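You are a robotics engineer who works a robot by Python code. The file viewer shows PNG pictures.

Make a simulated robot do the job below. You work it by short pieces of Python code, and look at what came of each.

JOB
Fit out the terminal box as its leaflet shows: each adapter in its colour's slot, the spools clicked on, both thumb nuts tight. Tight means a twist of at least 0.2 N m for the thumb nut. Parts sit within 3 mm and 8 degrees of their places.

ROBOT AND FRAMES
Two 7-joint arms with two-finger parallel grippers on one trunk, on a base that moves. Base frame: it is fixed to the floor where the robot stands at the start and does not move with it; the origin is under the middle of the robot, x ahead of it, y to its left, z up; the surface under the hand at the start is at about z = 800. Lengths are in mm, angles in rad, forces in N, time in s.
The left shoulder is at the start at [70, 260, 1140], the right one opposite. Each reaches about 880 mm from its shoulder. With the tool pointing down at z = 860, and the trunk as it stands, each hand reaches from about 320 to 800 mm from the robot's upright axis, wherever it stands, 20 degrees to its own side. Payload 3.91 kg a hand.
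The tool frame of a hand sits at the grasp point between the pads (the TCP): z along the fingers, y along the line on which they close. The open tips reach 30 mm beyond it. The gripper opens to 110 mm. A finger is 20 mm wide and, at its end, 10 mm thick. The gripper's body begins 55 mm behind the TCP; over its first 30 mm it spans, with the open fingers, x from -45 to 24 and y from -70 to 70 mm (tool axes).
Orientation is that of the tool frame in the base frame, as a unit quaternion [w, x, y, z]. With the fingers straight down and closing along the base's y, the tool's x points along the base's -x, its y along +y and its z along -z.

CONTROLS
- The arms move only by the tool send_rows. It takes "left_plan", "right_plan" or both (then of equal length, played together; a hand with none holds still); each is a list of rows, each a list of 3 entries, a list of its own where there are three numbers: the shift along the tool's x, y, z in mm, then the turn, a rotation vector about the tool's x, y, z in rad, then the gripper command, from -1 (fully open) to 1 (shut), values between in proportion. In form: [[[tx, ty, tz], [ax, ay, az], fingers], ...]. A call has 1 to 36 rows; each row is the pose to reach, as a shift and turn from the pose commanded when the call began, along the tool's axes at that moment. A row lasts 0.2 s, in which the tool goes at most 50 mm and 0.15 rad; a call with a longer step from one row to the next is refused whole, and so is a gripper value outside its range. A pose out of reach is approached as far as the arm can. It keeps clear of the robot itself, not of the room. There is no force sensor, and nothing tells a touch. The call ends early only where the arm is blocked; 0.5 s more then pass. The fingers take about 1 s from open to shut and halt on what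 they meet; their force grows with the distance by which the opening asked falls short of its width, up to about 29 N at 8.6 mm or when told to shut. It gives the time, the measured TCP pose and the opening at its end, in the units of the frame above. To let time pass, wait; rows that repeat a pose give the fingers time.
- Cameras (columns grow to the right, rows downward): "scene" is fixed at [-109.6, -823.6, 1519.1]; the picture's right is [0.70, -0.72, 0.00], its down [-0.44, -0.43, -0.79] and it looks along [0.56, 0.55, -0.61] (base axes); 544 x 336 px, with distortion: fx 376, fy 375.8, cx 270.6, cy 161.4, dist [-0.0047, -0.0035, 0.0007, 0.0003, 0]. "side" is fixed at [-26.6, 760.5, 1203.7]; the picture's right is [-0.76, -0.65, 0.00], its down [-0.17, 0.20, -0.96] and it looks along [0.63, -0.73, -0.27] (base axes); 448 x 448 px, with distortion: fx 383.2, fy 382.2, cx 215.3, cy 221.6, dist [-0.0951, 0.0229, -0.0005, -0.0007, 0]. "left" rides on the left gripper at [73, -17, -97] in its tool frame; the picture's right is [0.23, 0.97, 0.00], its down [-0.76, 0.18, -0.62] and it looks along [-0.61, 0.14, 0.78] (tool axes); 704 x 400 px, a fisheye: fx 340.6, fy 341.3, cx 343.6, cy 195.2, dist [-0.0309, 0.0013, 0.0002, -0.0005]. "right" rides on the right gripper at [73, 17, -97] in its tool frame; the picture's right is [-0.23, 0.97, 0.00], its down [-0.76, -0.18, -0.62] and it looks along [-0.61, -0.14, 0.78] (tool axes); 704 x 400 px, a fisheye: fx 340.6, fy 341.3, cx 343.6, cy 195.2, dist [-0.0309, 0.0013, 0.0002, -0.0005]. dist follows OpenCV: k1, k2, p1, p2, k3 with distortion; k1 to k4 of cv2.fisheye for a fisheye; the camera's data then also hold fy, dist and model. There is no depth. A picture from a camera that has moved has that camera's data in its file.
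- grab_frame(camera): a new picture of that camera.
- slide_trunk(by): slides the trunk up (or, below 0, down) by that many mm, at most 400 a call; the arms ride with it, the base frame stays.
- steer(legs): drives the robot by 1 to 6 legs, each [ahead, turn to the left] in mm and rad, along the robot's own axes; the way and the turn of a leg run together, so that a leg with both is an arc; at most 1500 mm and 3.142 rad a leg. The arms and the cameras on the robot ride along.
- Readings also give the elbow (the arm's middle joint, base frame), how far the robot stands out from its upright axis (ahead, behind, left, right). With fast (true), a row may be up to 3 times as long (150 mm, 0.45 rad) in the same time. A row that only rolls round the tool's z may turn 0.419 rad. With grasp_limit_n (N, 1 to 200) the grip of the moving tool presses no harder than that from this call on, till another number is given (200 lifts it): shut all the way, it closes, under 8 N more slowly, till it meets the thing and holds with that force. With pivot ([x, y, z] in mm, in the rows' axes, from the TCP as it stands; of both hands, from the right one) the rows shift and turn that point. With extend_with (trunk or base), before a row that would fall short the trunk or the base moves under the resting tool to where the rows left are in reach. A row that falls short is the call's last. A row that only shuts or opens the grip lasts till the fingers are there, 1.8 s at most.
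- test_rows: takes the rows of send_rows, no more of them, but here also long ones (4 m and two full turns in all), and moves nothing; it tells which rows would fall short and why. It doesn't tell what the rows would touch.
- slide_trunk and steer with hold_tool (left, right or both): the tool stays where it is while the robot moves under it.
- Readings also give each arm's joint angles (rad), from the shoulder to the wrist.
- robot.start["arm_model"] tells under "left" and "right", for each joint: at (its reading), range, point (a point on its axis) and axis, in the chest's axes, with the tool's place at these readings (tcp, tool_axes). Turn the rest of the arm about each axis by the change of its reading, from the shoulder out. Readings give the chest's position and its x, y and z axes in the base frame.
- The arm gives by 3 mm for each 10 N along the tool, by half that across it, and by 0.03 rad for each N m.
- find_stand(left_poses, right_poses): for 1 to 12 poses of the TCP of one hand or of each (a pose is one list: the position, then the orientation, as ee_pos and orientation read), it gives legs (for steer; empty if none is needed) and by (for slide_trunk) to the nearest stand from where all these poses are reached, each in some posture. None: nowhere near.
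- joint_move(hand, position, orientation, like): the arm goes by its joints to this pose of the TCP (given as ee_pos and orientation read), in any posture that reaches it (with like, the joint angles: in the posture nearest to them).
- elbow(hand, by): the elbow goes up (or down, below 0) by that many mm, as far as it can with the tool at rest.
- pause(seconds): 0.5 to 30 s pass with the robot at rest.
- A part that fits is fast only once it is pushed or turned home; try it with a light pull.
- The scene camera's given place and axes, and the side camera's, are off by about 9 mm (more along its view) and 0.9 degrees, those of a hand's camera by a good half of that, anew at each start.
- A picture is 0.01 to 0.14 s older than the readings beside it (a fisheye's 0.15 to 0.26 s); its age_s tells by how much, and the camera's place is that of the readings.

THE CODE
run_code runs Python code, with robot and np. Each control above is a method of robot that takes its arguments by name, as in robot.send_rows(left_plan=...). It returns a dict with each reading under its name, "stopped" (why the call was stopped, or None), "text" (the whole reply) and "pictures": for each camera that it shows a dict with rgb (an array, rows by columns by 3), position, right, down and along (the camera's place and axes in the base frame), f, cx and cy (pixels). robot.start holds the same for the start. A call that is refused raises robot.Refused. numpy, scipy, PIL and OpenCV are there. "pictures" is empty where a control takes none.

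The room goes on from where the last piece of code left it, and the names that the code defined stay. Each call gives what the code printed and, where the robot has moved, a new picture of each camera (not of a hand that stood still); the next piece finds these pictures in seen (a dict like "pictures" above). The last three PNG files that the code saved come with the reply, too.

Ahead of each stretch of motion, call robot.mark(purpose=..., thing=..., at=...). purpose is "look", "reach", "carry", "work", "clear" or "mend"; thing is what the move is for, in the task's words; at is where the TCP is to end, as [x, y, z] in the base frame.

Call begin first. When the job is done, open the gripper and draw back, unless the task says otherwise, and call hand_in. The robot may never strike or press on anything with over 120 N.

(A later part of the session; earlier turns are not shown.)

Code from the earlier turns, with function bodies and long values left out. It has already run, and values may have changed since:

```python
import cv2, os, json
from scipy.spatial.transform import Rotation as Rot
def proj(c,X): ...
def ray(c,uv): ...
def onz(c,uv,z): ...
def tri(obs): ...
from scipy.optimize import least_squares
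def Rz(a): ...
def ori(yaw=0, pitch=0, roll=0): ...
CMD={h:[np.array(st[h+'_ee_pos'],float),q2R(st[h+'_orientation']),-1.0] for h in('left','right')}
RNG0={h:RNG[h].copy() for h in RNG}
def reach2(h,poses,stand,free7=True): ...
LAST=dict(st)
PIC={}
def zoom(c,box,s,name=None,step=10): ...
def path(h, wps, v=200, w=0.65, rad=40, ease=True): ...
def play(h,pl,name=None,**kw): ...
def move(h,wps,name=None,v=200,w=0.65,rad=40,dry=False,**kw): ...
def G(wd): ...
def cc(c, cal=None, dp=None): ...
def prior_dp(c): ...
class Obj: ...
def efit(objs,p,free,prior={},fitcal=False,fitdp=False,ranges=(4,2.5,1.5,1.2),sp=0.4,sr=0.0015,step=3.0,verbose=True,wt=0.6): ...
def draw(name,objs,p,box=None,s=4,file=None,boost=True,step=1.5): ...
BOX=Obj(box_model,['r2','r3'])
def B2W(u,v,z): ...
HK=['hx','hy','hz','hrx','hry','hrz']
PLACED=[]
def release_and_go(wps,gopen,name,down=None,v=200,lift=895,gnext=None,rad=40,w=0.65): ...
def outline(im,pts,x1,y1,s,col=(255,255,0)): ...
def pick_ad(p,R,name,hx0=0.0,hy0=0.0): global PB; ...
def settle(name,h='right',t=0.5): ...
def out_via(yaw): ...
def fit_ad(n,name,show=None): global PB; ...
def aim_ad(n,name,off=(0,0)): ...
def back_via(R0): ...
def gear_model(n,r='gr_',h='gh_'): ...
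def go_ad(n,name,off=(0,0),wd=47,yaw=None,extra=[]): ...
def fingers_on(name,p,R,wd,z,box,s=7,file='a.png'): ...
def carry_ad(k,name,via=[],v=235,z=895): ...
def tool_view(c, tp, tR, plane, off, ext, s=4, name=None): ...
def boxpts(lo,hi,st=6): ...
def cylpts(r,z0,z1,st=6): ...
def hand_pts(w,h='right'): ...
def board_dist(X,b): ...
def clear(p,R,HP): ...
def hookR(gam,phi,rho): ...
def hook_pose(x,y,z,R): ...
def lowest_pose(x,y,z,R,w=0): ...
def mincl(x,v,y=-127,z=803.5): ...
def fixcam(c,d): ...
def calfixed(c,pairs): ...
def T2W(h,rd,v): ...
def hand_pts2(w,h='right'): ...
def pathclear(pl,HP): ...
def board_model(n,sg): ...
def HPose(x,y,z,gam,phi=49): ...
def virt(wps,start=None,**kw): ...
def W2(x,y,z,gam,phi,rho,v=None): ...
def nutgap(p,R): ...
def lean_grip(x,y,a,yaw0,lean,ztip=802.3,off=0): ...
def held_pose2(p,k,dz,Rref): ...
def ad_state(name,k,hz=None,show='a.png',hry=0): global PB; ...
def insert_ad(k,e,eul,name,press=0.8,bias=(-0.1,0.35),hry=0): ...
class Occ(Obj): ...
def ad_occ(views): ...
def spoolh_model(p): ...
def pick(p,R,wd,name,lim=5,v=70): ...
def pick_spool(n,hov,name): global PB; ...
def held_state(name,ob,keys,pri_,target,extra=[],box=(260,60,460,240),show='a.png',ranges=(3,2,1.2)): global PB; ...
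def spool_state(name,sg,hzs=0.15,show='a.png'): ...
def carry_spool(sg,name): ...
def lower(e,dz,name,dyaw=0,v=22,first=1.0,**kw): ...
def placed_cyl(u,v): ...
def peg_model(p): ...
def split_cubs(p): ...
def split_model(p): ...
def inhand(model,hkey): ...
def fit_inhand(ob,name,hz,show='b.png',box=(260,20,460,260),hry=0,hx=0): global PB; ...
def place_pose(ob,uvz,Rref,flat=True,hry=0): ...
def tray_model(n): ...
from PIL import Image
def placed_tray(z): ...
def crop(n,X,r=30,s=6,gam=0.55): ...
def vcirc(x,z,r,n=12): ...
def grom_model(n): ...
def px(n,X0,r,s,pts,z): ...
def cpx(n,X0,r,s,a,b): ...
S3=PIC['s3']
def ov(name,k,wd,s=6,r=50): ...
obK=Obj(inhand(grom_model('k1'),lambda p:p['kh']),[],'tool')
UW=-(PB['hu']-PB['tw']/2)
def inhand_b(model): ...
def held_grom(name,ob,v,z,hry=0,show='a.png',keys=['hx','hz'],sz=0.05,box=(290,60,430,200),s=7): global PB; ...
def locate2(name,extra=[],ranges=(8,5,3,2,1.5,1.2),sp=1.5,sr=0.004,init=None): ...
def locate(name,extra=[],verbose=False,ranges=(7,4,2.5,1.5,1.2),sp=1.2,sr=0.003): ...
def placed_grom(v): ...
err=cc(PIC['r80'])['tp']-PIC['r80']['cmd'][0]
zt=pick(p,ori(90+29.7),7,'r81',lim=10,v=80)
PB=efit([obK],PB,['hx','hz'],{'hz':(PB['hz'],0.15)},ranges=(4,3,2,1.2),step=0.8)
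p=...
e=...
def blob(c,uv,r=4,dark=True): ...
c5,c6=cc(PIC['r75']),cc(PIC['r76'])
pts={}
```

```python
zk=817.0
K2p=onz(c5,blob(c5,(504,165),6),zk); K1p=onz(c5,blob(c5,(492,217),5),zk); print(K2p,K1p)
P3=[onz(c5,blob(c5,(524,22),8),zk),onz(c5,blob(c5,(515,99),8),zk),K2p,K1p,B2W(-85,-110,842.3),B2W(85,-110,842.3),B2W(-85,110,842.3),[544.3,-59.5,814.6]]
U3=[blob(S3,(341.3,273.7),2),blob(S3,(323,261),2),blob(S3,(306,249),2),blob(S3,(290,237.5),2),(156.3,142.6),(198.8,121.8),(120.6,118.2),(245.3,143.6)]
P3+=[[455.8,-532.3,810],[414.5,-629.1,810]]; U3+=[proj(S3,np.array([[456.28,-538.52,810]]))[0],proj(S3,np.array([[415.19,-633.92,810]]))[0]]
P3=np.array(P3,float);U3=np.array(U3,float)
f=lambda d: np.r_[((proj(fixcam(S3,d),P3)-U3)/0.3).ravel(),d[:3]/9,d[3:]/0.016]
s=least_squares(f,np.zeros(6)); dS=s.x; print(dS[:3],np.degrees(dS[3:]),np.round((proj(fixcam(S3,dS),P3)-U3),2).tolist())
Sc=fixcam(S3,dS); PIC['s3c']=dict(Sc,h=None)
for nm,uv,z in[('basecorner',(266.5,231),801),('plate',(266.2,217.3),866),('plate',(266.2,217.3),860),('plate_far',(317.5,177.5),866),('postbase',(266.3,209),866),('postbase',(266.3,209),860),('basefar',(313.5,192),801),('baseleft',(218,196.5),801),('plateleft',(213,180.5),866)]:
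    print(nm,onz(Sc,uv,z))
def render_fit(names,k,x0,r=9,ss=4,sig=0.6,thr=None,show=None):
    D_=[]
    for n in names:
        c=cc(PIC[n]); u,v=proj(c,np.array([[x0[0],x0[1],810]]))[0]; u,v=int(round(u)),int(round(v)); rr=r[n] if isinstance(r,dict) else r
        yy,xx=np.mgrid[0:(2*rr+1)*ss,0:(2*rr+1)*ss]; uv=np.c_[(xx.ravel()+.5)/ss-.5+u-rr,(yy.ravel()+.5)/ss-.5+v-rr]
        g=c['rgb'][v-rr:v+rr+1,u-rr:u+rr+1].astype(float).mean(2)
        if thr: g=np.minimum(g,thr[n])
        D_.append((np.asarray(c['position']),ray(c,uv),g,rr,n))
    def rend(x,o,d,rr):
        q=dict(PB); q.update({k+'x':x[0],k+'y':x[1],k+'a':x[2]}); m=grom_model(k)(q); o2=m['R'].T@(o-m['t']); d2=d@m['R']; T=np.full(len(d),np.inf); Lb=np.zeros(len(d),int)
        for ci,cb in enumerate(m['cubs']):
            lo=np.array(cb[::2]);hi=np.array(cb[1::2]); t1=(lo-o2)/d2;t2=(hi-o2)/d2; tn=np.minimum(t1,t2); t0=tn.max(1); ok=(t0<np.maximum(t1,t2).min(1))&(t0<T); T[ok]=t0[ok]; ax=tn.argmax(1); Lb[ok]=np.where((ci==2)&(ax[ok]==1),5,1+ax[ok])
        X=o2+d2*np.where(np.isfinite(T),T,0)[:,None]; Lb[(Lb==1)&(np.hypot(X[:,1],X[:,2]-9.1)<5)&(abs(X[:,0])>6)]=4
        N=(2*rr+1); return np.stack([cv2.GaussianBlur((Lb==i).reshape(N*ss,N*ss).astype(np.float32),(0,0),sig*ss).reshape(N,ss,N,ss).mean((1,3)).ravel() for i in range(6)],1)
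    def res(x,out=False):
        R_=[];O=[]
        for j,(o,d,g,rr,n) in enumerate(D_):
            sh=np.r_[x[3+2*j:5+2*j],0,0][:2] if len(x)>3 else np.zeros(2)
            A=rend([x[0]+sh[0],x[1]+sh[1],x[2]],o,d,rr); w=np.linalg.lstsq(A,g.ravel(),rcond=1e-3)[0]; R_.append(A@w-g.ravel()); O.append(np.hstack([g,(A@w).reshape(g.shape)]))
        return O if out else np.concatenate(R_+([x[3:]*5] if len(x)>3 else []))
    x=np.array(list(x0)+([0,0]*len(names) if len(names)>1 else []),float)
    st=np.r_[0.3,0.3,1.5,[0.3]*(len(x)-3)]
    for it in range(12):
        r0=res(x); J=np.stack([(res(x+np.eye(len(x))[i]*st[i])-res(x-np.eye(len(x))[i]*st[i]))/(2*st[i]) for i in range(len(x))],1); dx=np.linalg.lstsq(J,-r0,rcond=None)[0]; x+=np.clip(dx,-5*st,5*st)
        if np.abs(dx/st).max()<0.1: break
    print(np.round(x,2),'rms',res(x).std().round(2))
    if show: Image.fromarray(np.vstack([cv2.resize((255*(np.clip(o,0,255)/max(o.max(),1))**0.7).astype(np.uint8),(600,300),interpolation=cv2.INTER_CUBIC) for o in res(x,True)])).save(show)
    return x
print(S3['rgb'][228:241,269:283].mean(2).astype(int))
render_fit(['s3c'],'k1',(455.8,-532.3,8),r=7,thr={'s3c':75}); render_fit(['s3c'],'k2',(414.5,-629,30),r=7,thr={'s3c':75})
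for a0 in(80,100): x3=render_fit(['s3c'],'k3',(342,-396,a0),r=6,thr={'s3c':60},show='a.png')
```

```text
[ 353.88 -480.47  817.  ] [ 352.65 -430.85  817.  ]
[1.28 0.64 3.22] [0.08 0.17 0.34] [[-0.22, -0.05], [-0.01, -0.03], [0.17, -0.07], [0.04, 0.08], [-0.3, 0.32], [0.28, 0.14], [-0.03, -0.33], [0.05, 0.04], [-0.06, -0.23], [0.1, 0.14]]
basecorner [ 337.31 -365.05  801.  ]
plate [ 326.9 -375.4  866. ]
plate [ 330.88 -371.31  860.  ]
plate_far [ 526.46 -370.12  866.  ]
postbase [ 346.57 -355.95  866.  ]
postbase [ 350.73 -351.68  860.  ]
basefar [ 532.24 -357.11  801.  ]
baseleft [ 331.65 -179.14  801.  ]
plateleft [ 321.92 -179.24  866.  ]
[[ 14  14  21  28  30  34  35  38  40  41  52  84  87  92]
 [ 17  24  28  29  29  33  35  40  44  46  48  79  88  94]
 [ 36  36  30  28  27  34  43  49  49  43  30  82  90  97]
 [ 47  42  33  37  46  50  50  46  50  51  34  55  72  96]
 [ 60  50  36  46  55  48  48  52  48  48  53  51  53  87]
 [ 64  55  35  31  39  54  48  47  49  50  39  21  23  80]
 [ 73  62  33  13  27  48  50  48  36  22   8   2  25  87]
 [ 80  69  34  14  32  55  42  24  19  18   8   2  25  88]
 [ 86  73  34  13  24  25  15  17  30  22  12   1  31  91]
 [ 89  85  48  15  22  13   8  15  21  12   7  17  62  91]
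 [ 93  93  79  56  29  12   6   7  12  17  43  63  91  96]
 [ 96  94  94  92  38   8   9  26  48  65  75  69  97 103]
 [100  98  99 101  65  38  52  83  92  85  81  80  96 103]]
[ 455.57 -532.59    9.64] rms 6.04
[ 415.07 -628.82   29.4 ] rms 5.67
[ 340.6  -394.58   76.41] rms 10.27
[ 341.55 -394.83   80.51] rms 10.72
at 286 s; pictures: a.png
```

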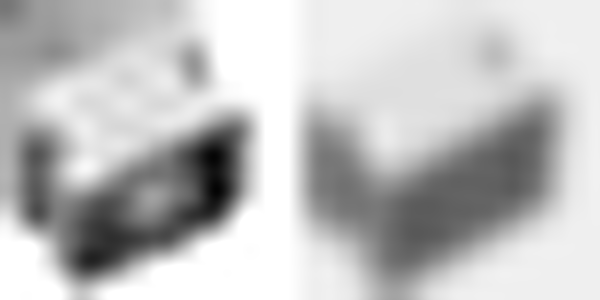

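```python
PB.update(k3x=341,k3y=-394.7,k3a=80)
stand=(0,0.5,35.9,1272.3)
def boxd(X,lo,hi):
    q=np.maximum(np.array(lo)-X,X-np.array(hi)); return np.linalg.norm(np.maximum(q,0),axis=1)+np.minimum(q.max(1),0)
def cyld(X,x,y,r,z1,z0=801):
    q=np.c_[np.hypot(X[:,0]-x,X[:,1]-y)-r,np.maximum(X[:,2]-z1,z0-X[:,2])]; return np.linalg.norm(np.maximum(q,0),axis=1)+np.minimum(q.max(1),0)
def pol_clear(p,R,HP):
    o={}
    for k,v in HP.items():
        X=v@R.T+p
        o[k+'_plate']=boxd(X,(326,-374.5,856),(523,-178,866)).min(); o[k+'_base']=boxd(X,(335,-366,801),(525,-185,860)).min()
        o[k+'_post']=min(cyld(X,x,y,4,945).min() for x,y in((347.5,-356.5),(501,-356),(347,-200),(501,-200)))
        o[k+'_knob']=min(cyld(X,x,y,15.3,817.5).min() for x,y in((352.65,-430.85),(353.9,-480.5)))
        o[k+'_spacer']=min(cyld(X,x,y,11,852).min() for x,y in((483,-428),(483,-478),(483,-578)))
        o[k+'_table']=boxd(X,(291,-680,700),(960,385,801)).min()
    return o
def gpose(k,yaw,lean,hz=22,zc=813.0,off=0):
    R=ori(yaw,lean); ctr=np.array([PB[k+'x'],PB[k+'y'],zc]); return ctr-R@np.array([off,0,hz]),R
HP=hand_pts2(20)
for yaw,lean in[(170,-30),(170,-35),(170,-40),(170,-45),(-10,40),(170,25),(170,30)]:
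    p,R=gpose('k3',yaw,lean); o=pol_clear(p,R,HP); mg,Q,pts=reach2('right',[(p,R),(p-R[:,2]*50,R)],stand)
    print(yaw,lean,np.round(p,1),{k:round(v,1) for k,v in sorted(o.items(),key=lambda a:a[1])[:5]},mg.round(2),Q[0].round(2),pts[0][3].round(),pts[0][5].round())
print(RNG0['right'])
for yaw in(91,271):
  for lean in(-35,-40):
    R=ori(yaw,lean); p=B2W(UW,-75,834.5)-R@[0,0,22]; mg,Q,pts=reach2('right',[(p,R),(p+[0,0,50],R)],stand); print(yaw,lean,p.round(),mg.round(2),Q[0].round(2))
```

```text
170 -30 [ 330.2 -392.8  832.1] {'fing_plate': np.float64(-3.8), 'fing_knob': np.float64(-0.8), 'fing_table': np.float64(0.1), 'fing_base': np.float64(1.3), 'fing_post': np.float64(8.8)} [-1. -1.] [ 0.62  1.11 -2.54  2.3  -1.4  -1.98  1.19] [ 157. -590. -165.] [ -23. -442. -276.]
170 -35 [ 328.6 -392.5  831. ] {'fing_knob': np.float64(-0.8), 'fing_table': np.float64(-0.3), 'fing_plate': np.float64(-0.0), 'fing_base': np.float64(1.3), 'fing_post': np.float64(9.0)} [-1. -1.] [ 0.63  1.1  -2.54  2.28 -1.23 -1.98  1.04] [ 160. -589. -168.] [ -24. -431. -287.]
170 -40 [ 327.1 -392.2  829.9] {'fing_knob': np.float64(-0.8), 'fing_table': np.float64(-0.6), 'fing_base': np.float64(1.2), 'fing_plate': np.float64(2.4), 'fing_post': np.float64(9.5)} [-1. -1.] [ 0.63  1.08 -2.54  2.26 -1.09 -1.98  0.93] [ 162. -586. -171.] [ -23. -423. -300.]
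170 -45 [ 325.7 -392.   828.6] {'fing_knob': np.float64(-0.8), 'fing_table': np.float64(-0.7), 'fing_base': np.float64(1.5), 'fing_plate': np.float64(6.4), 'fing_post': np.float64(10.1)} [-1. -1.] [ 0.67  1.12 -2.54  2.3  -1.08 -1.98  0.89] [ 162. -594. -156.] [ -14. -423. -290.]
-10 40 [ 327.1 -392.2  829.9] {'fing_knob': np.float64(-0.8), 'fing_table': np.float64(-0.6), 'fing_base': np.float64(1.2), 'fing_plate': np.float64(2.4), 'fing_post': np.float64(9.5)} [-1. -1.] [ 0.63  1.08 -2.54  2.26 -1.09 -1.98 -2.21] [ 162. -586. -171.] [ -23. -423. -300.]
170 25 [ 350.2 -396.3  832.9] {'fing_plate': np.float64(-3.4), 'fing_knob': np.float64(-0.6), 'fing_table': np.float64(0.5), 'fing_base': np.float64(2.9), 'body_plate': np.float64(6.6)} [0.51 0.46] [ 0.62  1.73 -1.83  2.01 -0.66  0.06 -0.67] [  46. -638.   20.] [ 107. -584. -267.]
170 30 [ 351.8 -396.6  832.1] {'fing_plate': np.float64(-2.6), 'fing_knob': np.float64(-0.7), 'fing_table': np.float64(0.1), 'body_plate': np.float64(1.7), 'fing_base': np.float64(3.2)} [0.57 0.55] [ 0.56  1.69 -1.75  1.94 -0.73  0.17 -0.68] [  57. -639.   11.] [ 118. -596. -276.]
[[-1.15  2.97]
 [-0.4   2.57]
 [-2.57  2.57]
 [ 0.03  2.51]
 [-1.47  1.47]
 [-2.01  2.01]
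 [-3.    3.  ]]
91 -35 [325. 162. 853.] [0.09 0.1 ] [ 1.49 -0.31 -2.27  1.44 -1.34  0.44  2.29]
91 -40 [325. 164. 851.] [0.03 0.03] [ 1.45 -0.37 -2.3   1.3  -1.43  0.52  2.18]
271 -35 [326. 137. 853.] [0.24 0.11] [ 0.8   0.64 -1.53  2.27 -0.77 -0.97 -1.57]
271 -40 [326. 135. 851.] [0.24 0.11] [ 0.64  0.71 -1.44  2.27 -0.5  -0.95 -1.92]
at 286 s; pictures: none, as the robot has not moved
```

```python
print(LAST['trunk travel left (down, up)'],LAST['stands out'])
for cz in(1350,1420,1500):
    for yaw,lean in[(170,-35),(170,-45)]:
        p,R=gpose('k3',yaw,lean); mg,Q,pts=reach2('right',[(p,R),(p-R[:,2]*50,R)],(0,0.5,35.9,cz)); print(cz,yaw,lean,mg.round(2),Q[0].round(2))
HP=hand_pts2(21)
out=[]
for yaw in(160,165,170):
  for lean in(18,22,26,30):
    for roll in(-12,-8,-4,0,4,8,12):
      for zc,off in((815,0),(815,2),(817,0),(817,2),(817,4),(815,4)):
        R=ori(yaw,lean,roll); ctr=np.array([PB['k3x'],PB['k3y'],zc]); 
        ax=Rz(yaw)@[1,0,0]; p=ctr+ax*off-R@[0,0,20]
        o=pol_clear(p,R,HP); k=min(o,key=o.get)
        out.append((round(float(o[k]),1),k,yaw,lean,roll,zc,off,round(float(o['fing_table']),1),round(float(o['fing_plate']),1),round(float(o['fing_knob']),1),round(float(o['body_post']),1),round(float(o['body_plate']),1)))
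out.sort(key=lambda a:-a[0])
for a in out[:25]: print(a)
```

```text
[-782.0, 158.0] [783.0, 284.0, 356.0, 327.0]
1350 170 -35 [ 0.06 -1.  ] [ 0.45  0.91 -2.45  1.98 -1.35 -1.95  1.29]
1350 170 -45 [-1. -1.] [ 0.48  0.88 -2.54  1.97 -0.93 -1.98  0.97]
1420 170 -35 [-1.    0.07] [ 0.39  0.68 -2.54  1.69 -1.44 -1.8   1.55]
1420 170 -45 [ 0.12 -1.  ] [ 0.32  0.72 -2.4   1.62 -1.18 -1.89  1.23]
1500 170 -35 [-1. -1.] [ 0.26  0.48 -2.54  1.37 -1.27 -1.71  1.87]
1500 170 -45 [-1.    0.12] [ 0.23  0.41 -2.54  1.17 -1.44 -1.6   1.7 ]
(1.1, 'fing_table', 160, 30, -4, 817, 2, 1.1, 1.4, 1.3, 18.3, 6.7)
(0.7, 'fing_plate', 160, 30, -4, 817, 4, 1.1, 0.7, 2.3, 17.2, 6.6)
(0.5, 'fing_knob', 160, 18, -8, 817, 0, 0.8, 1.1, 0.5, 5.4, 20.6)
(0.5, 'fing_plate', 160, 18, -8, 817, 2, 0.8, 0.5, 2.2, 3.5, 20.5)
(0.4, 'fing_table', 160, 22, -8, 817, 0, 0.4, 2.1, 0.5, 11.2, 17.5)
(0.4, 'fing_table', 160, 22, -8, 817, 2, 0.4, 1.4, 1.8, 9.2, 17.3)
(0.4, 'fing_table', 160, 22, -8, 817, 4, 0.4, 0.7, 3.0, 7.2, 17.2)
(0.4, 'fing_plate', 160, 26, -4, 817, 2, 1.4, 0.4, 1.9, 13.6, 10.6)
(0.4, 'fing_table', 165, 22, -8, 817, 2, 0.4, 0.6, 1.2, 6.0, 16.7)
(0.3, 'fing_knob', 160, 26, -4, 817, 0, 1.4, 0.8, 0.3, 15.6, 10.7)
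(0.3, 'fing_knob', 160, 30, -4, 817, 0, 1.1, 1.8, 0.3, 18.9, 6.9)
(0.2, 'fing_table', 160, 26, -8, 817, 0, 0.2, 3.1, 0.7, 16.9, 13.8)
(0.2, 'fing_table', 160, 26, -8, 817, 2, 0.2, 2.4, 1.0, 14.9, 13.8)
(0.2, 'fing_table', 160, 26, -8, 817, 4, 0.2, 1.7, 2.5, 13.0, 13.8)
(0.2, 'fing_table', 165, 26, -8, 817, 2, 0.2, 1.3, 0.8, 11.7, 13.1)
(0.2, 'fing_table', 165, 26, -8, 817, 4, 0.2, 0.8, 1.4, 9.7, 13.1)
(0.2, 'fing_table', 170, 26, -8, 817, 2, 0.2, 0.4, 0.5, 8.4, 12.3)
(0.1, 'fing_plate', 160, 22, -4, 817, 0, 1.7, 0.1, 0.2, 10.1, 14.4)
(0.1, 'fing_plate', 165, 22, -8, 817, 4, 0.4, 0.1, 2.1, 4.1, 16.6)
(-0.0, 'fing_table', 160, 30, -8, 817, 0, -0.0, 4.0, -0.0, 22.7, 9.9)
(-0.0, 'fing_table', 160, 30, -8, 817, 2, -0.0, 3.3, 0.6, 20.7, 9.8)
(-0.0, 'fing_table', 160, 30, -8, 817, 4, -0.0, 2.6, 2.3, 18.7, 9.7)
(-0.0, 'fing_table', 165, 30, -8, 817, 2, -0.0, 2.0, -0.0, 17.4, 9.0)
(-0.0, 'fing_table', 165, 30, -8, 817, 4, -0.0, 1.5, 1.1, 15.4, 8.9)
(0.0, 'fing_plate', 170, 26, -8, 817, 4, 0.2, 0.0, 0.9, 6.5, 12.3)
at 286 s; pictures: none, as the robot has not moved
```

```python
HP=hand_pts2(21); HPc=hand_pts2(14.5)
gy,gz=np.meshgrid(np.linspace(-11,11,23),np.linspace(0.5,17.5,18)); 
def overlap(p,R,k):
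    X=np.c_[np.zeros(gy.size),gy.ravel(),gz.ravel()]@Rz(PB[k+'a']).T+[PB[k+'x'],PB[k+'y'],801]; Y=(X-p)@R
    m=(abs(Y[:,0])<9.5)&(Y[:,2]<29.5); return int(m.sum())
out=[]
for yaw in(162,166,170):
  for lean in(22,26,30):
    for roll in(-8,-6,-4,0):
      for zt_ in(808,810,812):
       for off in(0,3,6):
        for sh in(0,-1):
         R=ori(yaw,lean,roll); ax=Rz(yaw)@[1,0,0]; tip=np.array([PB['k3x'],PB['k3y'],zt_])+ax*off+Rz(PB['k3a'])@[sh,0,0]; p=tip-R@[0,0,30]
         o=pol_clear(p,R,HP); o.pop('fing_table'); k=min(o,key=o.get)
         out.append((round(float(o[k]),1),k,yaw,lean,roll,zt_,off,sh,overlap(p,R,'k3'),round(float(o['fing_plate']),1),round(float(o['fing_knob']),1),round(float(o['body_post']),1),round(float(o['body_plate']),1)))
out.sort(key=lambda a:-a[0])
for a in out[:8]: print(a)
print()
for a in [a for a in out if a[2]==170][:8]: print(a)
print()
for a in [a for a in out if a[2]==166 and a[4]>=-6][:8]: print(a)
```

```text
(2.1, 'fing_plate', 162, 22, -8, 812, 6, -1, 126, 2.1, 2.2, 7.8, 21.5)
(1.7, 'fing_plate', 162, 26, -6, 812, 6, -1, 132, 1.7, 1.8, 13.5, 16.0)
(1.5, 'fing_knob', 162, 26, -8, 812, 6, 0, 132, 2.3, 1.5, 14.2, 17.6)
(1.4, 'fing_plate', 162, 22, -8, 812, 6, 0, 127, 1.4, 2.6, 7.8, 21.3)
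(1.4, 'fing_knob', 162, 30, -4, 812, 6, -1, 140, 1.5, 1.4, 19.0, 10.3)
(1.3, 'fing_knob', 162, 22, -8, 808, 6, 0, 205, 2.3, 1.3, 7.8, 17.3)
(1.3, 'fing_knob', 162, 22, -8, 810, 6, 0, 165, 1.4, 1.3, 7.8, 19.3)
(1.3, 'fing_knob', 162, 26, -8, 812, 6, -1, 132, 3.2, 1.3, 14.3, 17.7)

(0.7, 'fing_knob', 170, 26, -8, 812, 6, 0, 128, 1.0, 0.7, 8.8, 16.3)
(0.4, 'fing_plate', 170, 22, -8, 812, 6, 0, 124, 0.4, 0.9, 2.4, 20.3)
(0.3, 'fing_knob', 170, 22, -8, 810, 6, 0, 162, 0.5, 0.3, 2.4, 18.3)
(0.3, 'fing_knob', 170, 30, -8, 812, 6, 0, 138, 1.5, 0.3, 15.2, 12.1)
(0.3, 'fing_plate', 170, 30, -6, 812, 6, 0, 138, 0.3, 0.6, 14.2, 10.9)
(0.2, 'fing_knob', 170, 22, -8, 810, 6, -1, 161, 1.4, 0.2, 2.2, 18.4)
(0.2, 'fing_knob', 170, 22, -8, 812, 6, -1, 123, 1.4, 0.2, 2.2, 20.4)
(0.2, 'fing_knob', 170, 22, -6, 810, 6, -1, 162, 0.5, 0.2, 2.0, 17.3)

(0.9, 'fing_plate', 166, 22, -6, 810, 6, -1, 162, 0.9, 1.0, 4.5, 17.5)
(0.8, 'fing_knob', 166, 26, -6, 812, 6, -1, 128, 1.0, 0.8, 10.8, 15.7)
(0.8, 'fing_plate', 166, 30, -6, 812, 6, 0, 139, 0.8, 0.9, 16.9, 11.4)
(0.6, 'fing_knob', 166, 30, -6, 812, 6, -1, 138, 1.8, 0.6, 17.0, 11.4)
(0.5, 'fing_knob', 166, 30, -4, 812, 6, -1, 138, 0.9, 0.5, 16.3, 10.0)
(0.2, 'fing_plate', 166, 22, -6, 812, 6, -1, 124, 0.2, 1.1, 4.5, 19.5)
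(0.1, 'fing_plate', 166, 26, -4, 810, 6, -1, 168, 0.1, 0.7, 10.1, 12.3)
(0.1, 'fing_plate', 166, 26, -4, 812, 6, -1, 128, 0.1, 0.8, 10.1, 14.3)
at 286 s; pictures: none, as the robot has not moved
```

```python
HP=hand_pts2(30)
def wpose(k,yaw,lean,ztip=812.2,off=0):
    R=ori(yaw,lean); tip=np.array([PB[k+'x'],PB[k+'y'],ztip])+Rz(yaw)@[off,0,0]; return tip-R@[0,0,30],R
for yaw,lean in[(80,15),(80,20),(260,-20),(260,-25),(260,-30),(260,-35)]:
    p,R=wpose('k3',yaw,lean); o=pol_clear(p,R,HP); mg,Q,pts=reach2('right',[(p,R),(p-R[:,2]*50,R),(p+[30,-70,95],R),(np.array([480,-500,925]),R)],stand)
    print(yaw,lean,np.round(p,1),{k:round(float(v),1) for k,v in sorted(o.items(),key=lambda a:a[1])[:6]},mg.round(2),Q[0].round(2),Q[:,6].round(2))
    R=ori(181,lean); p=B2W(UW,-75,843)-R@[0,0,30]; mg,Q,pts=reach2('right',[(p,R),(p+[0,0,50],R)],stand); print('    box',p.round(),mg.round(2),Q[0].round(2))
```

```text
80 15 [ 339.7 -402.3  841.2] {'fing_knob': 6.5, 'fing_table': 8.6, 'body_post': 13.4, 'fing_base': 18.0, 'fing_plate': 18.1, 'fing_post': 28.6} [0.18 0.26 0.22 0.45] [ 1.53  2.33 -2.39  2.11 -0.68 -0.13  0.38] [0.38 0.44 0.42 0.44]
    box [333. 150. 872.] [0.37 0.38] [ 1.42  0.27 -1.92  1.98 -1.09 -0.09  0.69]
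80 20 [ 339.2 -404.8  840.4] {'fing_knob': 5.4, 'fing_table': 7.8, 'fing_base': 18.3, 'fing_plate': 21.2, 'body_post': 22.0, 'fing_post': 28.9} [0.18 0.23 0.2  0.44] [ 1.55  2.37 -2.39  2.05 -0.68 -0.    0.32] [0.32 0.37 0.36 0.39]
    box [336. 150. 871.] [0.39 0.4 ] [ 1.39  0.32 -1.89  1.93 -1.07 -0.01  0.6 ]
260 -20 [ 339.2 -404.8  840.4] {'fing_knob': 5.4, 'fing_table': 7.8, 'fing_base': 18.3, 'cam_post': 20.3, 'fing_plate': 21.2, 'fing_post': 28.9} [0.18 0.24 0.23 0.46] [ 1.55  2.37 -2.39  2.05 -0.68 -0.   -2.82] [-2.82 -2.76 -2.76 -2.7 ]
    box [315. 149. 871.] [0.1  0.09] [ 1.57 -0.3  -2.24  2.1  -1.33 -0.38  1.47]
260 -25 [ 338.8 -407.2  839.4] {'fing_knob': 4.4, 'fing_table': 7.0, 'fing_base': 18.6, 'cam_post': 23.8, 'fing_plate': 24.2, 'fing_post': 29.2} [0.17 0.21 0.21 0.46] [ 1.57  2.39 -2.39  1.99 -0.68  0.12 -2.88] [-2.88 -2.83 -2.81 -2.74]
    box [313. 149. 870.] [0.03 0.03] [ 1.54 -0.37 -2.26  2.09 -1.44 -0.38  1.57]
260 -30 [ 338.4 -409.5  838.2] {'fing_knob': 3.6, 'fing_table': 6.2, 'fing_base': 19.0, 'fing_plate': 26.9, 'fing_post': 29.5, 'cam_post': 31.0} [0.16 0.18 0.21 0.46] [ 1.6   2.41 -2.41  1.92 -0.68  0.24 -2.94] [-2.94 -2.89 -2.86 -2.78]
    box [311. 149. 869.] [-1. -1.] [ 1.54 -0.37 -2.29  2.07 -1.44 -0.39  1.56]
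260 -35 [ 338.  -411.6  836.8] {'fing_knob': 2.0, 'fing_table': 5.5, 'fing_base': 19.5, 'fing_plate': 29.3, 'fing_post': 29.9, 'cam_post': 40.9} [0.13 0.15 0.2  0.46] [ 1.64  2.43 -2.41  1.84 -0.73  0.36 -3.  ] [-3.   -2.96 -2.92 -2.83]
    box [308. 149. 868.] [-1. -1.] [ 1.54 -0.37 -2.31  2.05 -1.44 -0.4   1.55]
at 286 s; pictures: none, as the robot has not moved
```

```python
p3,R3=wpose('k3',80,15); hov=p3-R3[:,2]*36
robot.mark(purpose='reach',thing='grommet',at=[float(a) for a in p3])
wps=[((540,120,920),ori(90),0),((625,-90,925),ori(88,3),0),((625,-380,925),ori(84,9),0),((545,-475,925),ori(81,14),0),((385,-455,920),R3,0),(p3-R3[:,2]*68,R3,0,160),(hov,R3,0,100)]
pl=virt if False else None
keepc=CMD['right']; CMD['right']=[keepc[0]+[0,0,40],keepc[1],0]; pl=path('right',wps,240); CMD['right']=keepc
o=[pol_clear(p,R,HP) for p,R,_ in pl]; print({k:round(float(min(a[k] for a in o)),1) for k in o[0] if min(a[k] for a in o)<30},len(pl))
if min(min(a.values()) for a in o)>12:
    release_and_go(wps,G(23),None,v=240,gnext=G(30))
    settle('r85')
    K3=Obj(grom_model('k3'),['r85'])
    u,v=proj(cc(PIC['r85']),np.array([[PB['k3x'],PB['k3y'],811]]))[0].astype(int)
    im=draw('r85',[K3],PB,(u-55,v-55,u+55,v+55),7,step=2); Image.fromarray((255*(im/255.)**0.6).astype(np.uint8)).save('a.png')
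```

```text
{'body_post': 22.7, 'fing_plate': 18.1, 'fing_base': 27.2, 'fing_knob': 26.9} 27
right t 292.3 stop None p [ 335.9 -411.   874.6] dp [-2.13  0.52 -1.35] drot(deg) [ 0.08 -0.09  0.09] w 30.6 q [1.485, 2.419, -2.222, 2.169, -0.817, -0.077, 0.4] elb [151.3, -545.2, 1274.7] chest [0.6, -0.9, 1269.9]
at 293 s; pictures: scene, right, side, a.png
```

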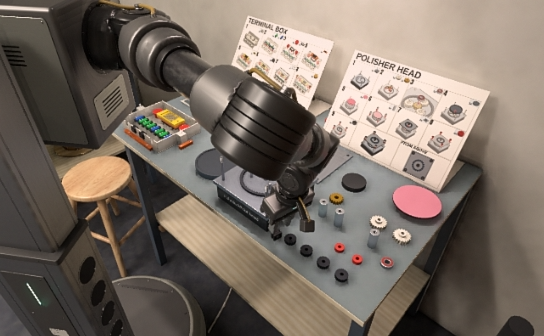

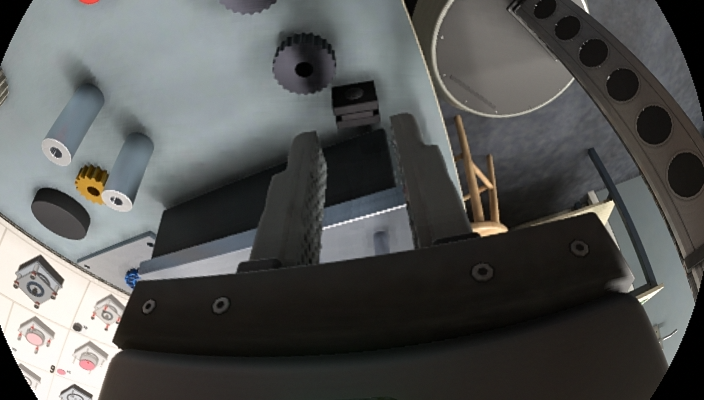

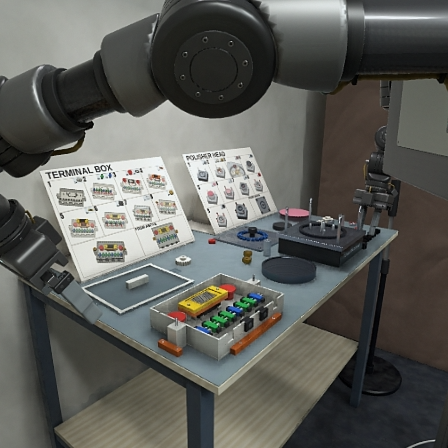

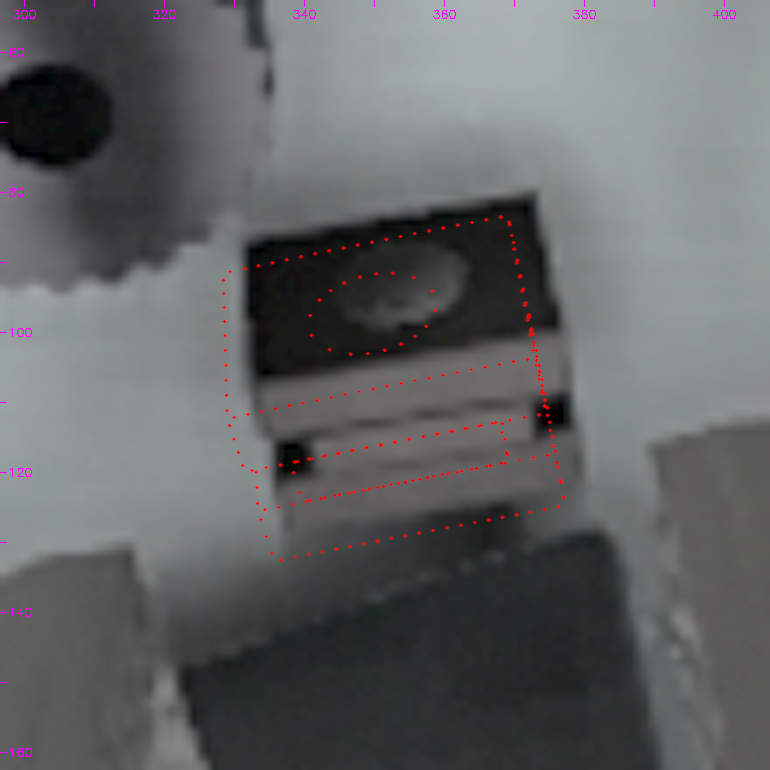

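```python
PB.update(k3x=338.5,k3y=-397.5,k3a=78.5)
PB=efit([K3],PB,['k3x','k3y','k3a'],ranges=(3,2,1.2),step=0.8)
c=cc(PIC['r85']); err=c['tp']-PIC['r85']['cmd'][0]; print(err,onz(c,blob(c,(304,69),10),817))
im=draw('r85',[K3],PB,(300,50,410,160),7,step=2); Image.fromarray((255*(im/255.)**0.6).astype(np.uint8)).save('a.png')
p3,R3=wpose('k3',PB['k3a'],15,ztip=812.2,off=0.5)
o=[pol_clear(p3-R3[:,2]*s,R3,HP) for s in(0,5,10,20,30)]; print(p3,{k:round(float(min(a[k] for a in o)),1) for k in o[0] if min(a[k] for a in o)<30})
```

```text
k3x=338.17(0.04) k3y=-396.07(0.03) k3a=78.23(0.24)
fit [('r85', 531, 0.31)]
[-1.66  0.02 -0.71] [ 350.8  -430.76  817.  ]
[ 336.69 -403.18  841.18] {'body_post': 14.8, 'fing_plate': 18.9, 'fing_base': 19.5, 'fing_post': 29.5, 'fing_knob': 4.4, 'fing_table': 8.6}
at 293 s; pictures: a.png
```

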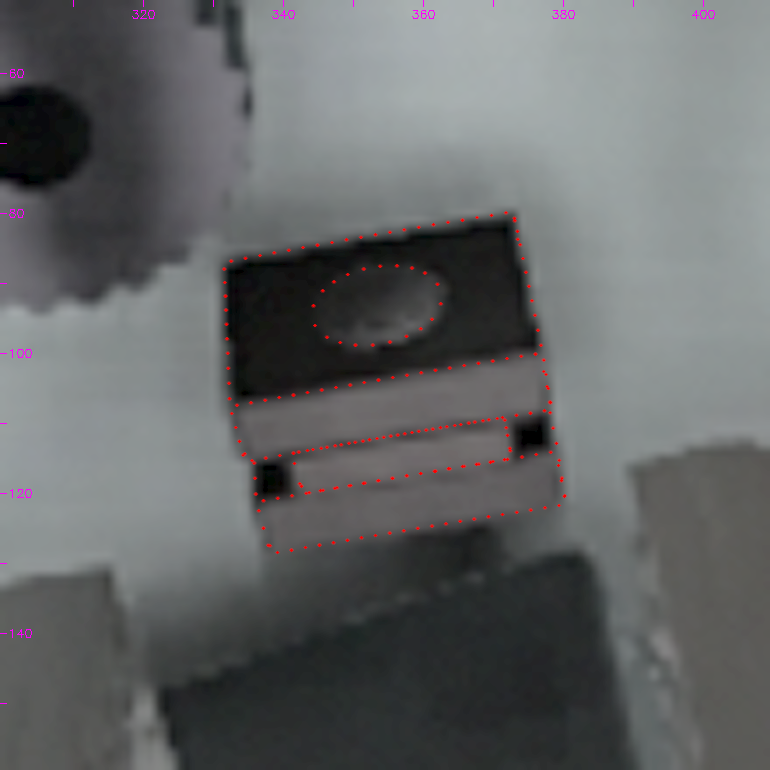

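```python
p3,R3=wpose('k3',PB['k3a'],15,ztip=812.2,off=1.0)
zt=pick(p3-err*[0.8,0.8,0.6],R3,15,'r86',lim=10,v=60)
c=cc(PIC['r86'],dp=prior_dp(PIC['r86'])); print(zt,c['tp'],p3)
def inhand_w(model,lean):
    # grommet held across its width: upright when the tool leans by 'lean'
    Q0=ori(0,lean).T
    def m(p):
        o=dict(model(p)); Q=Rot.from_rotvec(np.radians([p['hrx'],p['hry'],p['hrz']])).as_matrix()@Q0
        o.update(R=Q,t=np.array([p['hx'],p['hy'],p['hz']])-Q@[0,0,p['kh']]); return o
    return m
obW=Obj(inhand_w(grom_model('k3'),15),['r86'],'tool')
tp=c['tp'].copy(); tp[2]=zt
h0=c['tR'].T@(np.array([PB['k3x'],PB['k3y'],PB['z0']+PB['kh']])-tp); print(h0)
PB.update(hx=h0[0],hy=0.2,hz=h0[2],hrx=0,hry=0,hrz=0)
PB=efit([obW],PB,HK,{'hz':(h0[2],0.3),'hrx':(0,0.5),'hry':(0,0.5),'hrz':(0,0.5)},ranges=(3,2,1.2),step=0.8)
im=draw('r86',[obW],PB,(300,90,410,200),7,step=2); Image.fromarray((255*(im/255.)**0.6).astype(np.uint8)).save('a.png')
```

```text
right t 295.5 stop None p [ 339.1 -403.5  840.3] dp [ 0.98 -0.79 -1.3 ] drot(deg) [0.03 0.04 0.23] w 22.6 q [1.585, 2.393, -2.351, 2.115, -0.775, -0.136, 0.391] elb [159.8, -546.5, 1244.6] chest [0.5, -0.7, 1269.9]
841.2972779885969 [ 338.97 -403.16  841.19] [ 336.79 -402.69  841.18]
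[-0.83  2.19 23.05]
hx=-1.14(0.14) hy=0.19(0.06) hz=22.54(0.24) hrx=-0.19(0.37) hry=-0.22(0.23) hrz=0.12(0.30)
fit [('r86', 456, 0.33)]
at 296 s; pictures: scene, right, side, a.png
```

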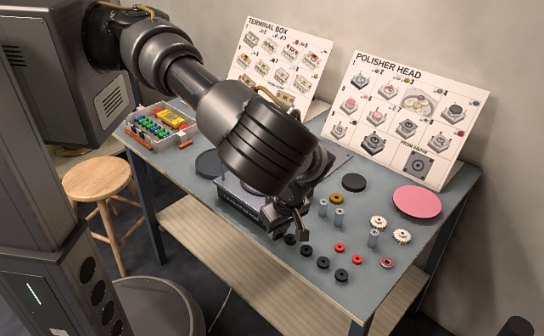

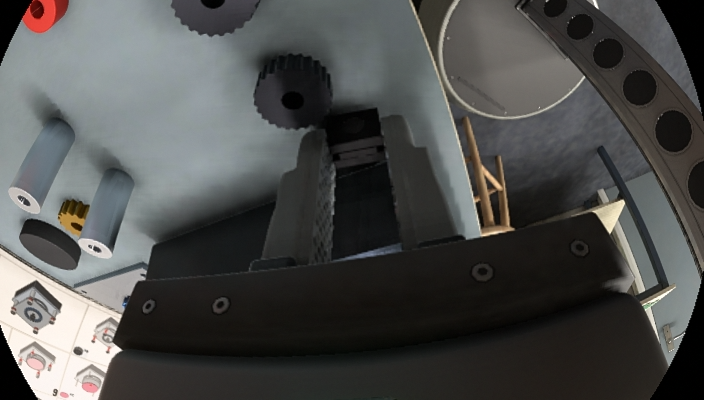

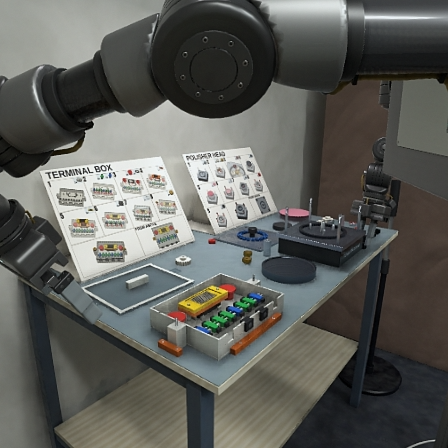

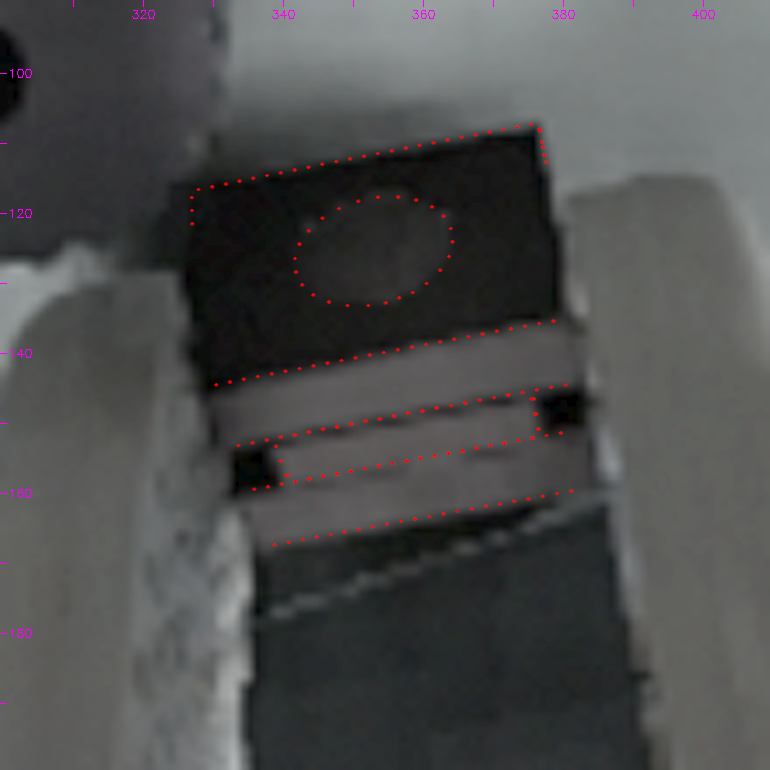

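```python
PB.update(hrx=0,hrz=0,hry=0,hz=22.7,hx=-1.22)
p,R=place_pose(obW,(UW,-75,846),ori(181,15)); p=p+[0,-0.7,0]; print(p)
robot.mark(purpose='carry',thing='grommet',at=[float(p[0]),float(p[1]),float(p[2]-14)])
c0,R0,g=CMD['right']
wps=[(c0+[0,0,8],R0,g,50),(c0-R0[:,2]*70+[0,0,4],R0,g,120),((385,-458,925),R0,g),((545,-475,925),ori(85,15),g),((625,-380,925),ori(100,15),g),((625,-90,925),ori(140,15),g),((530,110,922),ori(170,15),g),((p[0]+15,p[1],915),R,g),(p+[0,0,12],R,g,150),(p,R,g,80)]
pl=path('right',wps,240); o=[pol_clear(a,b,HP) for a,b,_ in pl]; print({k:round(float(min(a[k] for a in o)),1) for k in o[0] if min(a[k] for a in o)<30},len(pl))
move('right',wps,v=240)
settle('r87')
e,eul=held_grom('r87',obW,-75,846,keys=['hx','hz','hy','hry'],sz=0.25,box=(280,70,440,220),s=6)
```

```text
[332.61 149.11 885.81]
{'body_post': 14.1, 'fing_plate': 16.2, 'fing_base': 18.5, 'fing_post': 29.3, 'fing_knob': 6.7, 'fing_table': 15.0} 28
right t 302.0 stop None p [333.4 147.9 886.8] dp [ 0.79 -1.21  0.99] drot(deg) [ 0.23  0.06 -0.24] w 22.6 q [1.351, 0.3, -1.78, 1.993, -1.229, -0.106, 0.691] elb [550.8, -26.7, 1189.8] chest [1.1, 0.8, 1274.8]
in hand [-0.71  0.2  21.93  0.   -0.81  0.  ] | off [ 0.33 -0.   -0.19] angles [-0.41 -1.11 -0.6 ] | tool-cmd [ 0.11  0.25 -0.84]
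at 303 s; pictures: scene, right, side, a.png
```

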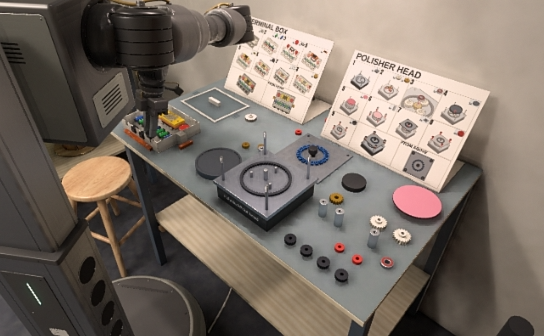

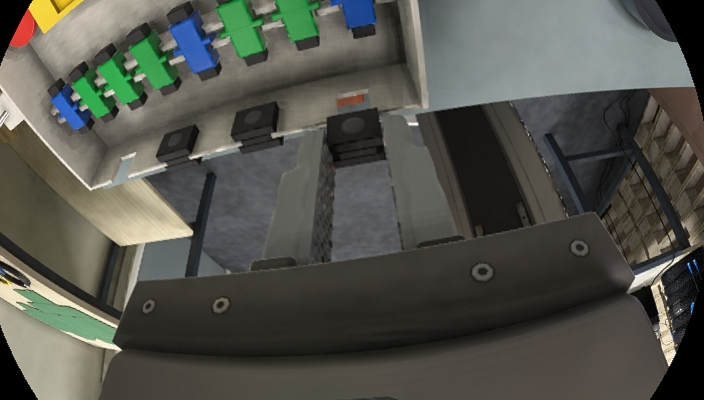

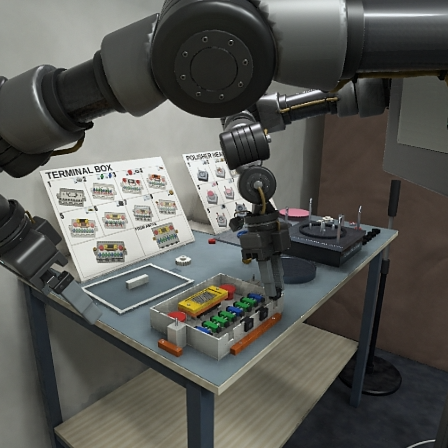

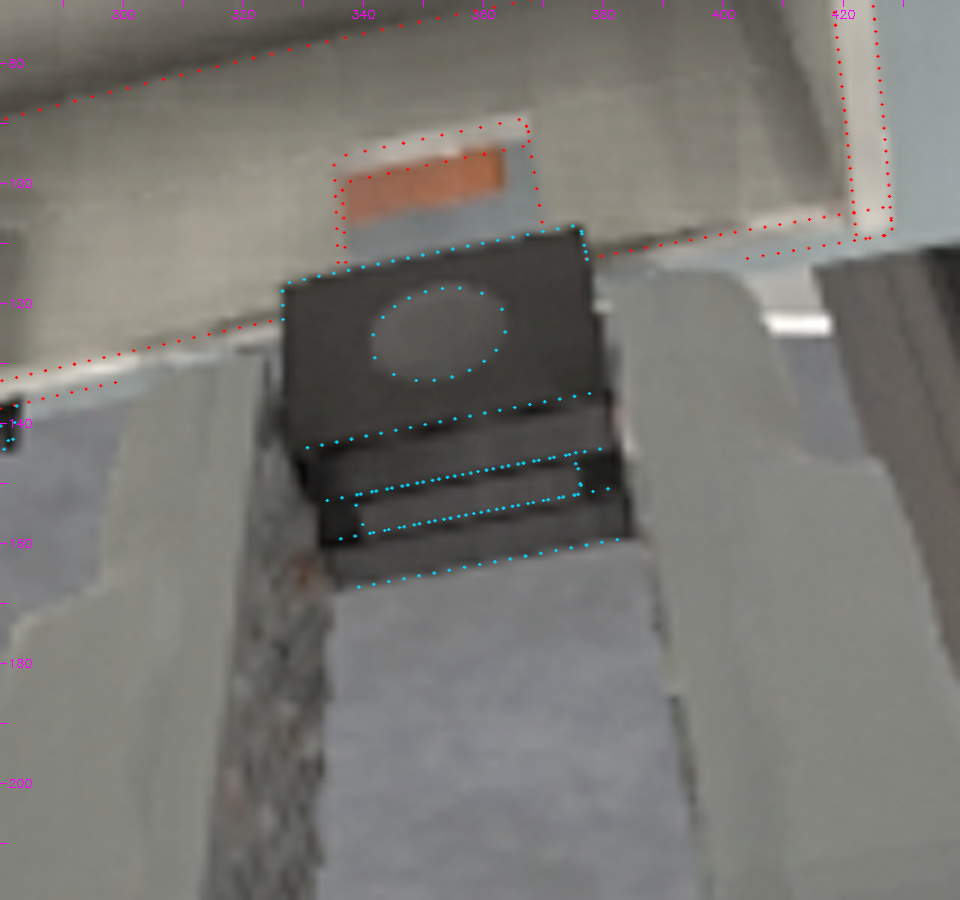

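```python
lower(np.array([0.0,0.15]),8.5,'r88',dyaw=0.3,v=12,first=0.8)
e,eul=held_grom('r88',obW,-75,837.3,keys=['hx','hz','hy','hry'],sz=0.05,box=(280,70,440,220),s=6)
```

```text
right t 303.8 stop None p [333.2 148.9 877.8] dp [ 0.58 -0.06  0.49] drot(deg) [ 0.2  -0.05  0.05] w 22.6 q [1.337, 0.298, -1.789, 1.976, -1.222, -0.117, 0.665] elb [550.6, -25.5, 1184.0] chest [0.8, 0.9, 1274.8]
in hand [-0.68  0.19 21.9   0.   -0.97  0.  ] | off [ 0.12 -0.24  0.42] angles [ 0.07 -1.26 -0.6 ] | tool-cmd [-0.09  0.2  -0.45]
at 304 s; pictures: scene, right, side, a.png
```

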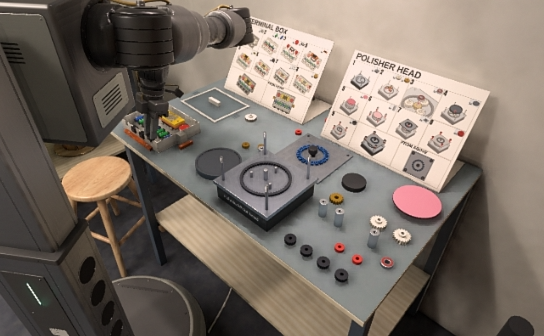

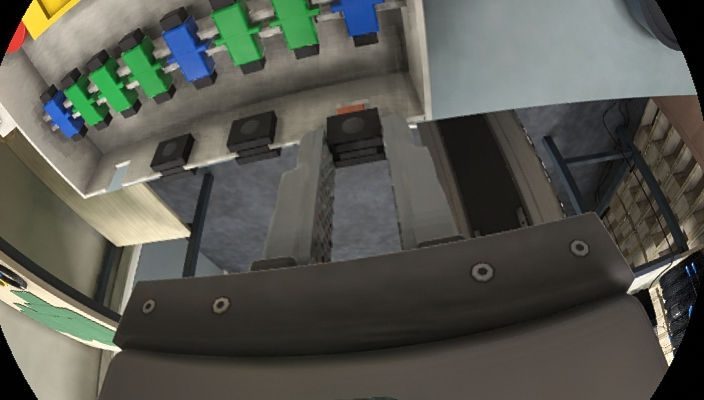

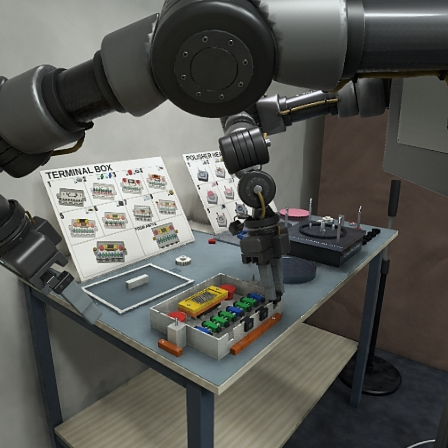

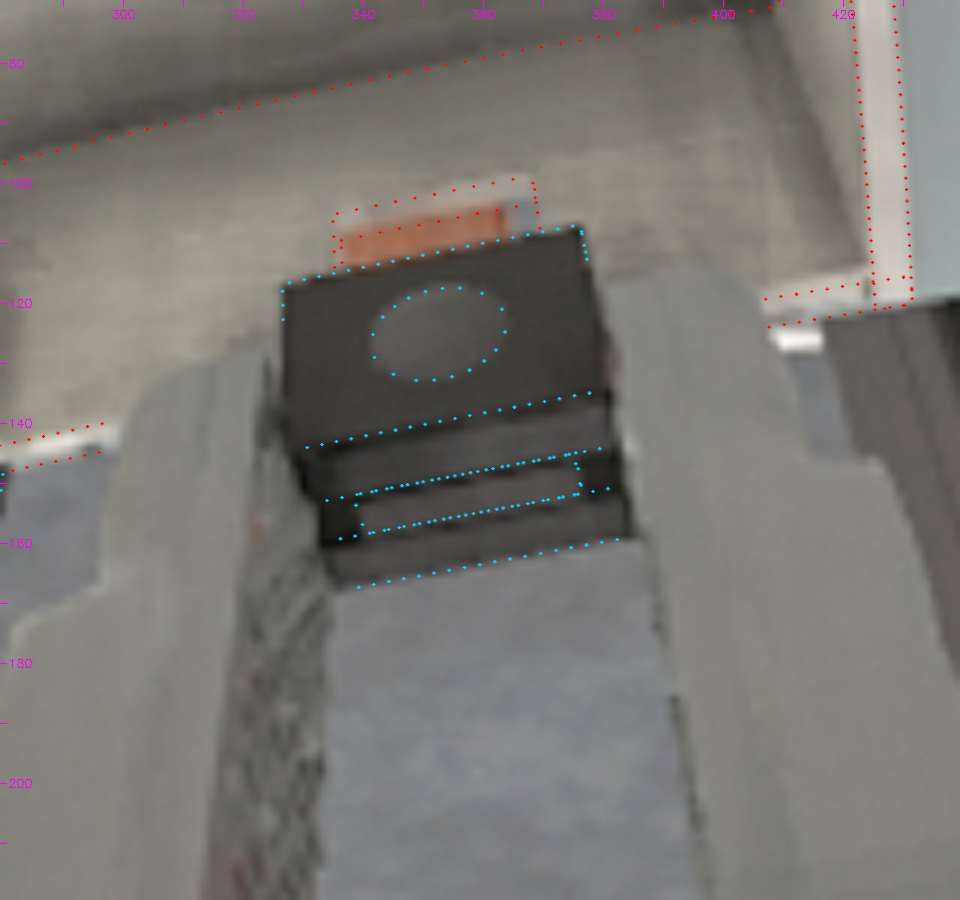

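```python
c0,R0,g=CMD['right']; c1=c0+[0,0.15,-4.4]
play('right',[(c0+[0,0.1,-2.2],R0,g),(c1,R0,g),(c1,R0,g),(c1,R0,G(31)),(c1,R0,G(31))])
settle('r89')
def free_grom(n):
    def m(p):
        o=dict(grom_model('k1')(p)); o.update(R=Rz(p['byaw'])@Rot.from_euler('xy',[p['frx'],p['fry']],degrees=True).as_matrix(),t=B2W(UW+p['fu'],n+p['fv'],p['fzz'])); return o
    return m
obF=Obj(free_grom(-75),['r89']); PB.update(frx=0,fry=0,fu=0,fv=0,fzz=822.6)
locate('r89',PLACED)
im=draw('r89',[BOX,obF]+PLACED,PB,(200,70,440,200),5,step=2.5); Image.fromarray((255*(im/255.)**0.7).astype(np.uint8)).save('a.png')
```

```text
right t 305.6 stop None p [333.7 149.1 873. ] dp [ 1.08 -0.01  0.09] drot(deg) [ 0.2  -0.05  0.05] w 30.5 q [1.326, 0.298, -1.792, 1.967, -1.216, -0.126, 0.654] elb [546.9, -27.3, 1179.8] chest [0.8, 0.9, 1274.8]
at 306 s; pictures: scene, right, side, a.png
```

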